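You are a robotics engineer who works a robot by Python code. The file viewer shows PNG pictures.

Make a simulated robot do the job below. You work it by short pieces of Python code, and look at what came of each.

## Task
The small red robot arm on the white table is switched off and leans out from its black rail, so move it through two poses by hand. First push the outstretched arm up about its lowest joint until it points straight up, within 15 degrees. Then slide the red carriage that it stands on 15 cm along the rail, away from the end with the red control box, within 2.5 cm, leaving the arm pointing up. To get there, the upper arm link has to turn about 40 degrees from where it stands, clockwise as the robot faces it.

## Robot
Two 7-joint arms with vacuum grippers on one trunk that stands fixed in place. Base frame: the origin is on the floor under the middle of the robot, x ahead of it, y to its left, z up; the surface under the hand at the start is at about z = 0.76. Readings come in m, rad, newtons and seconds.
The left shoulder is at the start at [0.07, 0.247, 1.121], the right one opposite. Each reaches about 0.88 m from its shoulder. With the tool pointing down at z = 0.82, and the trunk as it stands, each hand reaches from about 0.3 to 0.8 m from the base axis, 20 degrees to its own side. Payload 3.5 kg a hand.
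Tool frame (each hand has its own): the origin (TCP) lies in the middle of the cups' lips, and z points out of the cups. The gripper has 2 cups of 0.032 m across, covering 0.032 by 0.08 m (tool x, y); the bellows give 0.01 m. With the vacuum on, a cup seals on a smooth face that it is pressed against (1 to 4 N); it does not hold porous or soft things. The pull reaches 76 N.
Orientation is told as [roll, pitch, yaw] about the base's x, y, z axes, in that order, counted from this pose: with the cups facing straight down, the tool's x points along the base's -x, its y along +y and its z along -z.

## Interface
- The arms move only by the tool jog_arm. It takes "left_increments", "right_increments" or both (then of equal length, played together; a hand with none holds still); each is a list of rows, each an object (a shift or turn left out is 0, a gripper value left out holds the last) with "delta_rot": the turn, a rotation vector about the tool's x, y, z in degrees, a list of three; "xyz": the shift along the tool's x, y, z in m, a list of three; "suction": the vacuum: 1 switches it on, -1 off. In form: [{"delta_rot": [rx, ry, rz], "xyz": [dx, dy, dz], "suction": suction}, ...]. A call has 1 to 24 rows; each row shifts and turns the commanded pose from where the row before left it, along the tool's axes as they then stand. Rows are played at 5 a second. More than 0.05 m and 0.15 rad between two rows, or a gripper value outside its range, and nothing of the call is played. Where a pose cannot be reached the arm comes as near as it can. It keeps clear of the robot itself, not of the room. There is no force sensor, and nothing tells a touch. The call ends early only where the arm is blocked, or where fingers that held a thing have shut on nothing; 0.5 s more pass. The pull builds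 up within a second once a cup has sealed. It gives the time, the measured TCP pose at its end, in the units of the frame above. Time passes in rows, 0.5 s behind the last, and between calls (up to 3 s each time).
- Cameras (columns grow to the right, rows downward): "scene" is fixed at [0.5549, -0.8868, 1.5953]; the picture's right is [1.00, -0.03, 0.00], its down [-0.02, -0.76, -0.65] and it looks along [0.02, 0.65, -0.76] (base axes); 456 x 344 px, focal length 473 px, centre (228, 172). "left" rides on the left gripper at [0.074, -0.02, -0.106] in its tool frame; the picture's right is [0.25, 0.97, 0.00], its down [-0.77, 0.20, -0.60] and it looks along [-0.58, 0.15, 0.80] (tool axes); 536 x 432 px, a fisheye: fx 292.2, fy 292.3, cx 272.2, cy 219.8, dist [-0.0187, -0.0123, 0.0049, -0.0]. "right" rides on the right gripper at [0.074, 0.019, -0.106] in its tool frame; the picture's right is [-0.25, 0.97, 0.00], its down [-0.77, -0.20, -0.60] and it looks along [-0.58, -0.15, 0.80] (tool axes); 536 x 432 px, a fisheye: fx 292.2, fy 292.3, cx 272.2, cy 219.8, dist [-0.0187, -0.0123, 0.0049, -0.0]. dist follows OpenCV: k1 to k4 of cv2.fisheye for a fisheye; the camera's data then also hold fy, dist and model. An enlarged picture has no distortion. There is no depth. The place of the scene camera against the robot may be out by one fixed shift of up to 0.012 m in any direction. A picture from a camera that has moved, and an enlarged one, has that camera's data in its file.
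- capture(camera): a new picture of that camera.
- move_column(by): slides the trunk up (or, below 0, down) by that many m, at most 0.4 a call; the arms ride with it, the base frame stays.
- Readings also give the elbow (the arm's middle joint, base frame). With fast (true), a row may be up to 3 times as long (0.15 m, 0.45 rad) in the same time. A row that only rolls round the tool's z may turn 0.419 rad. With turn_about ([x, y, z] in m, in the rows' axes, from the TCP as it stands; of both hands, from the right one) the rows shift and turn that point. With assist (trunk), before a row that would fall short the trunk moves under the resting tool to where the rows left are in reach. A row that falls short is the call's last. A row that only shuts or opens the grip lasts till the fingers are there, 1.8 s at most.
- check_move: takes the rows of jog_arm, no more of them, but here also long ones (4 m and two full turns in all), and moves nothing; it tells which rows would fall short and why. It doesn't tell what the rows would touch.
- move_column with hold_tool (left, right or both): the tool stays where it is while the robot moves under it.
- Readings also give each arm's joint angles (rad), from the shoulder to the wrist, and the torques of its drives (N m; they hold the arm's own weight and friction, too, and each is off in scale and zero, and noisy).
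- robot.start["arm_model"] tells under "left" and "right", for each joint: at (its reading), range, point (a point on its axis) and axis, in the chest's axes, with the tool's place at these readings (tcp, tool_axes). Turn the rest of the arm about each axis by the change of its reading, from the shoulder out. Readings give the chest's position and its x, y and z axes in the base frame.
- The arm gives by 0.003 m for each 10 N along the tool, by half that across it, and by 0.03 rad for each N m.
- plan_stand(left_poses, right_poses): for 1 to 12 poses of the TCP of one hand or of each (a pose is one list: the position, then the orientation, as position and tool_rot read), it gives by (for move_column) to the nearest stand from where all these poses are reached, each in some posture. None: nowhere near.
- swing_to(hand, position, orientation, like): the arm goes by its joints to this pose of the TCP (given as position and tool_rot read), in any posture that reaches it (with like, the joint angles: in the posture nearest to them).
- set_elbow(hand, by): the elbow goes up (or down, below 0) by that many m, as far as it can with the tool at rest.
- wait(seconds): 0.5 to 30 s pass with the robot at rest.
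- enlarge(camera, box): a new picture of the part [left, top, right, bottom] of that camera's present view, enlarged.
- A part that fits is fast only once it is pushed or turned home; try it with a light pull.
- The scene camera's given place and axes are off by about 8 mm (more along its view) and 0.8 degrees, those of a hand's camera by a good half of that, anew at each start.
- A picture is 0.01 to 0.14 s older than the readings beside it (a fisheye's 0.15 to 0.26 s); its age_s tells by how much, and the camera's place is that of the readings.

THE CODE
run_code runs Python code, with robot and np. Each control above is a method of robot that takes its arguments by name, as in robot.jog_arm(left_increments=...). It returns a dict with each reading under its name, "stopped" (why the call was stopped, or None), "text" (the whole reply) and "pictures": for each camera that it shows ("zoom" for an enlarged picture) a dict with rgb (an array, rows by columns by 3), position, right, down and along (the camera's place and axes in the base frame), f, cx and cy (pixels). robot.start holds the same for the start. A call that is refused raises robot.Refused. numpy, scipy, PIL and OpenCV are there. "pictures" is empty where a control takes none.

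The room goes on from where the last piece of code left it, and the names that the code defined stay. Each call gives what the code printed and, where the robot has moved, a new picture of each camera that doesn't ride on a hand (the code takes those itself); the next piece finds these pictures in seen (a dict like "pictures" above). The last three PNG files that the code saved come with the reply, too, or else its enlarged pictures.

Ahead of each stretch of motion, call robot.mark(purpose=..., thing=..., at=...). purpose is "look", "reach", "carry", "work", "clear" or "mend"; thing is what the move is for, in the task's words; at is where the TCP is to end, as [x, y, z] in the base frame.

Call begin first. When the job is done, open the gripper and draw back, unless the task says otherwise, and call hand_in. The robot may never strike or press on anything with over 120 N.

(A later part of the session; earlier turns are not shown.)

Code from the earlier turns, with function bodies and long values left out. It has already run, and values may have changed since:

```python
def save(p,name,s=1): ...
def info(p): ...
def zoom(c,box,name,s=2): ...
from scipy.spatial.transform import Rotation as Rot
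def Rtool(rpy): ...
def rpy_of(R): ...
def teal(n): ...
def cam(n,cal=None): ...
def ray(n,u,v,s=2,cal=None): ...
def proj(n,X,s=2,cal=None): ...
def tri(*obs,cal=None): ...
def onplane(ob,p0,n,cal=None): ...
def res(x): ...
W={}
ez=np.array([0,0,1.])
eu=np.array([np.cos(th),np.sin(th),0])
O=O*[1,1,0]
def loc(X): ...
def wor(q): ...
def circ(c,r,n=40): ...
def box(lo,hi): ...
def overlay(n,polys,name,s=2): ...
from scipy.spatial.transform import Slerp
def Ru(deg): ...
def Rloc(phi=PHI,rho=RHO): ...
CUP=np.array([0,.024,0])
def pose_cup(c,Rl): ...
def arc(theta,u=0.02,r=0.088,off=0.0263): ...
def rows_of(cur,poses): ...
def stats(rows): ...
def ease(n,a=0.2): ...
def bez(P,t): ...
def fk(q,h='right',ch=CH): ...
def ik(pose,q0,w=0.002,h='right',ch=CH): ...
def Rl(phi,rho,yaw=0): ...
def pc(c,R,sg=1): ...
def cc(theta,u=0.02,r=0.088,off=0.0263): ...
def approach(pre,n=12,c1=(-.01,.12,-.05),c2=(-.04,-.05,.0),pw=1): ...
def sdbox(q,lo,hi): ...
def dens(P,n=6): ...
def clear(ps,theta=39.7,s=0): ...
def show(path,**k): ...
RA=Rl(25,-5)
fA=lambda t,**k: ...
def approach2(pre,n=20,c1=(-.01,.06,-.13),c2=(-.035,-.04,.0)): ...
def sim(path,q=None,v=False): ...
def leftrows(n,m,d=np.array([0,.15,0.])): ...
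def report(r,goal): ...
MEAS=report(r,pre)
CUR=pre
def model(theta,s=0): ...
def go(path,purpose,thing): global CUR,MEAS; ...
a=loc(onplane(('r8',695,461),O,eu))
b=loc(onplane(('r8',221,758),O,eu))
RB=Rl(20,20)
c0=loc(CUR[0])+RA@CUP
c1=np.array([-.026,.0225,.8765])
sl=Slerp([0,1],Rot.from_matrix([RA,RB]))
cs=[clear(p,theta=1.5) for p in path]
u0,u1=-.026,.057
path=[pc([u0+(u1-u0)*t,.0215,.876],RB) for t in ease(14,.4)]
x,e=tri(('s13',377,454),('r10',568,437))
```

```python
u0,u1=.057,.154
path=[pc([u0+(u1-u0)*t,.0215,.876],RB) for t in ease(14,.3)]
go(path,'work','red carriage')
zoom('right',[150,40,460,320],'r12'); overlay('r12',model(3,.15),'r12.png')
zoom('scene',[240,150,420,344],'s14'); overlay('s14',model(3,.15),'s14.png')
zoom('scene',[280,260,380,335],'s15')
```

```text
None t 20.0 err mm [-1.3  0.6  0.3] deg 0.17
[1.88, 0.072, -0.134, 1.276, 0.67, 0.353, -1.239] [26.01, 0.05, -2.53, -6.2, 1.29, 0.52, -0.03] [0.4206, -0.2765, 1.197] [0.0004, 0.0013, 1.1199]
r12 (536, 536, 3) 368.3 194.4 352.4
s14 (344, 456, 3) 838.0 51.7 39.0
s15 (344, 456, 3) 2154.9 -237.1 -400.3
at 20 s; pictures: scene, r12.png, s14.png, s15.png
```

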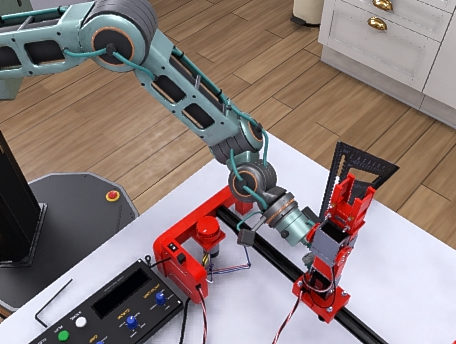

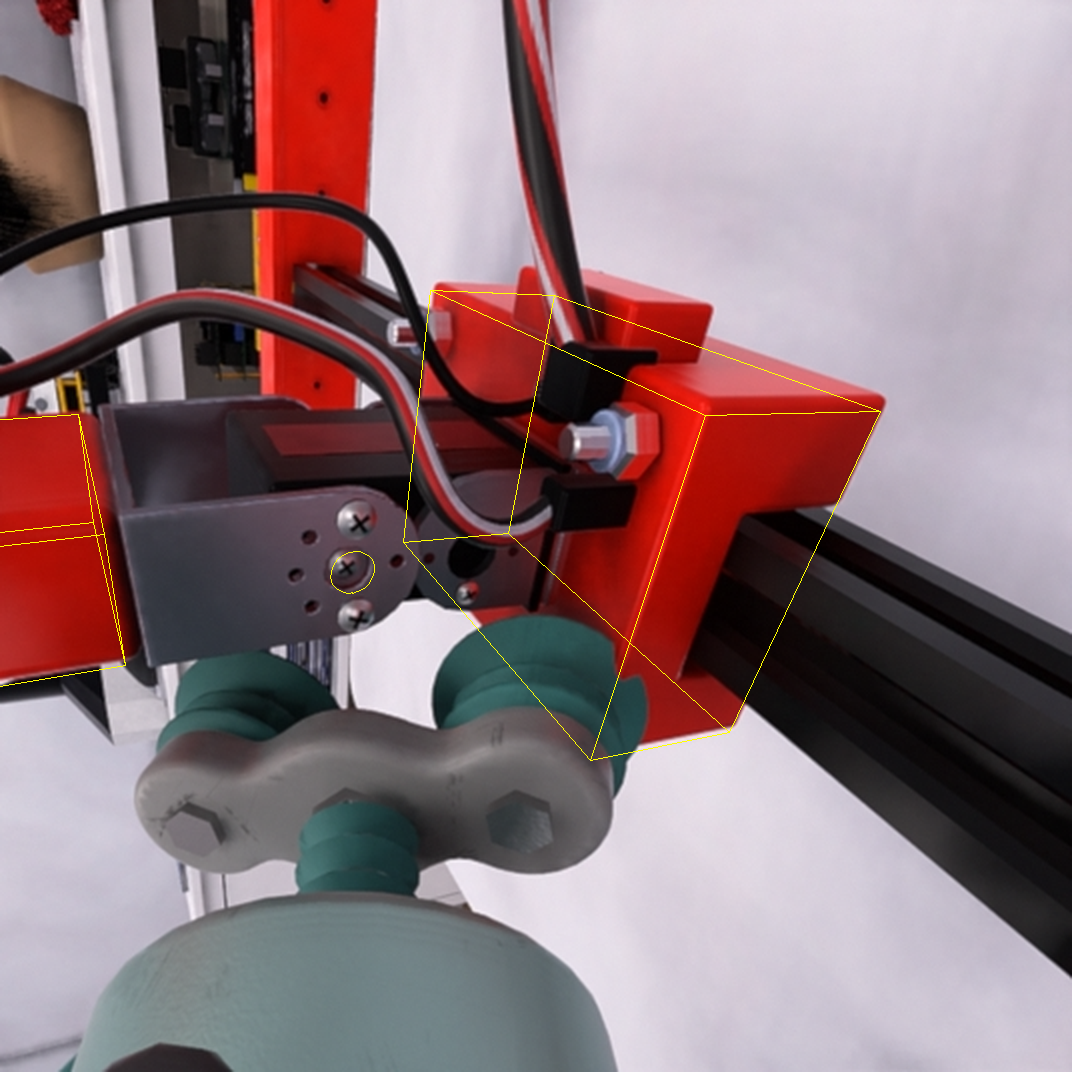

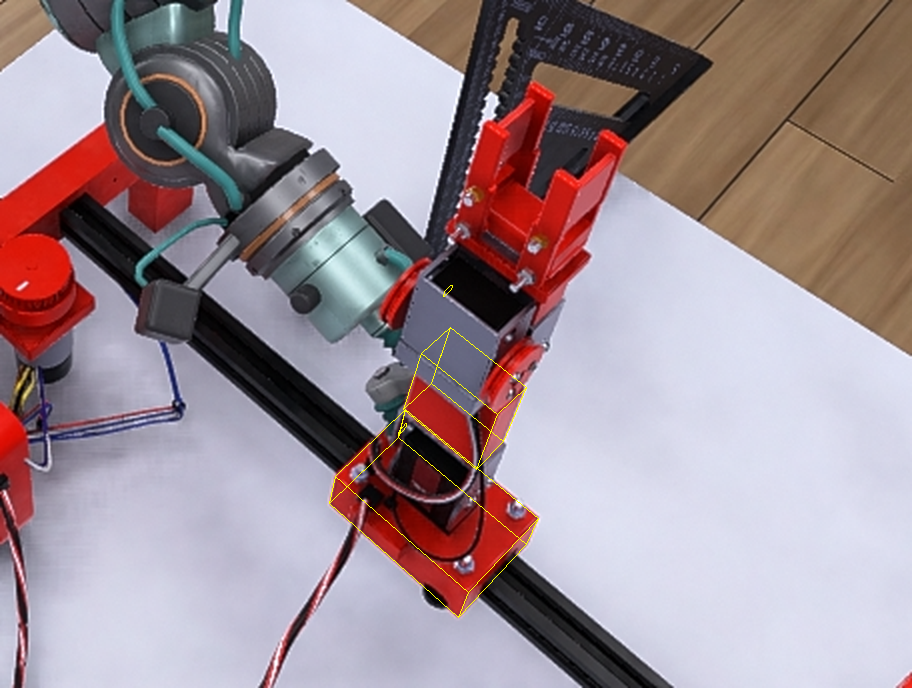

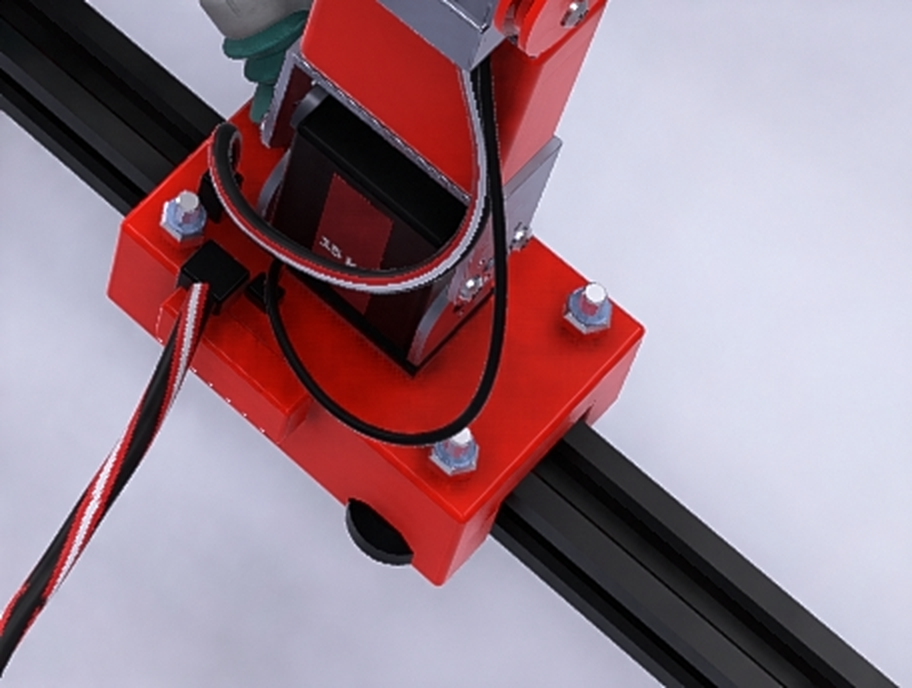

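```python
print('travel',[(loc(onplane(ob,[0,0,.8818],ez))-loc(W[k]))[0].round(4) for k,ob in[('boltA',('s15',187,199)),('boltD',('s15',595,292))]])
c0=np.array([.154,.0215,.876]); c1=np.array([.03,0,.97])
path=[pc(bez([c0,c0+[-.06,0,.012],c1],t),RB) for t in ease(9,.3)]
show(path[2:],theta=3,s=.15)
go(path,'clear','red carriage')
zoom('scene',[280,260,380,335],'s16')
zoom('scene',[130,110,430,344],'s17'); overlay('s17',model(3,.15),'s17.png')
zoom('right',[20,0,330,300],'r13'); overlay('r13',model(3,.15),'r13.png')
```

```text
travel [np.float64(0.1494), np.float64(0.1497)]
{'frame': np.float64(56.3), 'knob': np.float64(57.7), 'box': np.float64(39.3), 'rail': np.float64(14.1), 'square': np.float64(45.0), 'carr': np.float64(17.6), 'link': np.float64(13.4), 'head': np.float64(58.2)}
None t 22.1 err mm [3.  0.  0.2] deg 0.17
[2.255, -0.052, -0.021, 1.85, 0.869, 0.428, -1.025] [21.29, -0.52, -1.04, -4.4, 1.51, 0.33, 0.06] [0.3657, -0.226, 1.3225] [0.0004, 0.0009, 1.1203]
s16 (344, 456, 3) 2154.9 -237.1 -400.3
s17 (344, 456, 3) 694.7 151.6 91.1
r13 (536, 536, 3) 210.4 451.0 451.0
at 22 s; pictures: scene, s16.png, s17.png, r13.png
```

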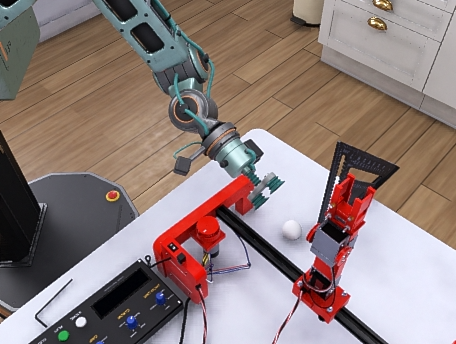

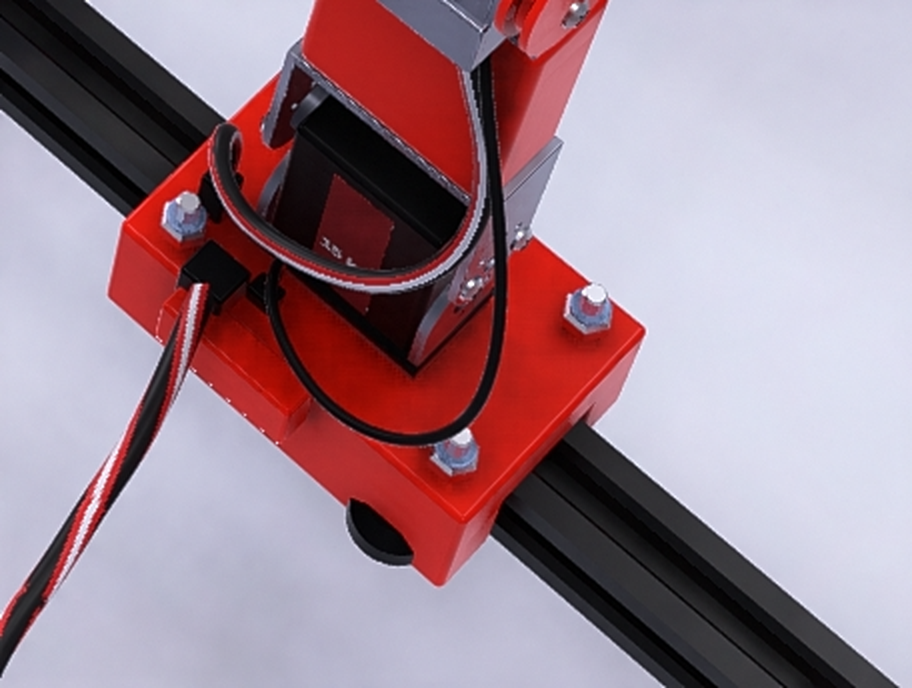

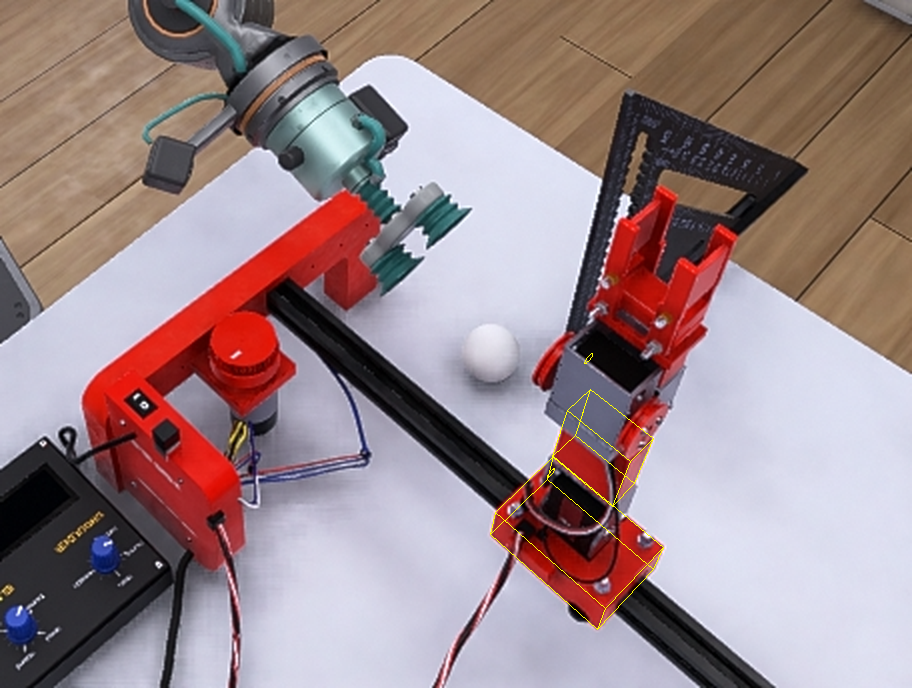

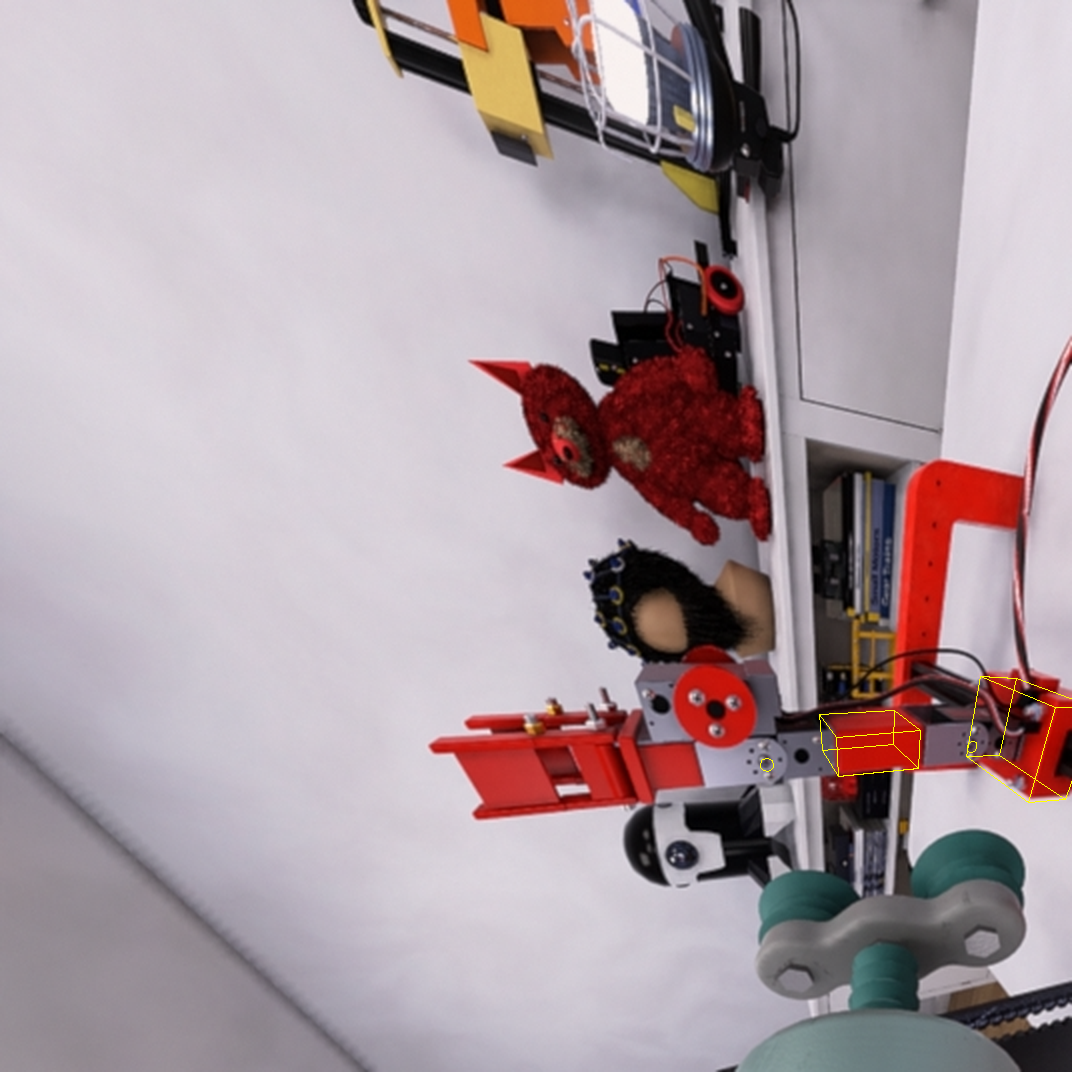

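Request:
hand_in()

```text
Handed in.
```

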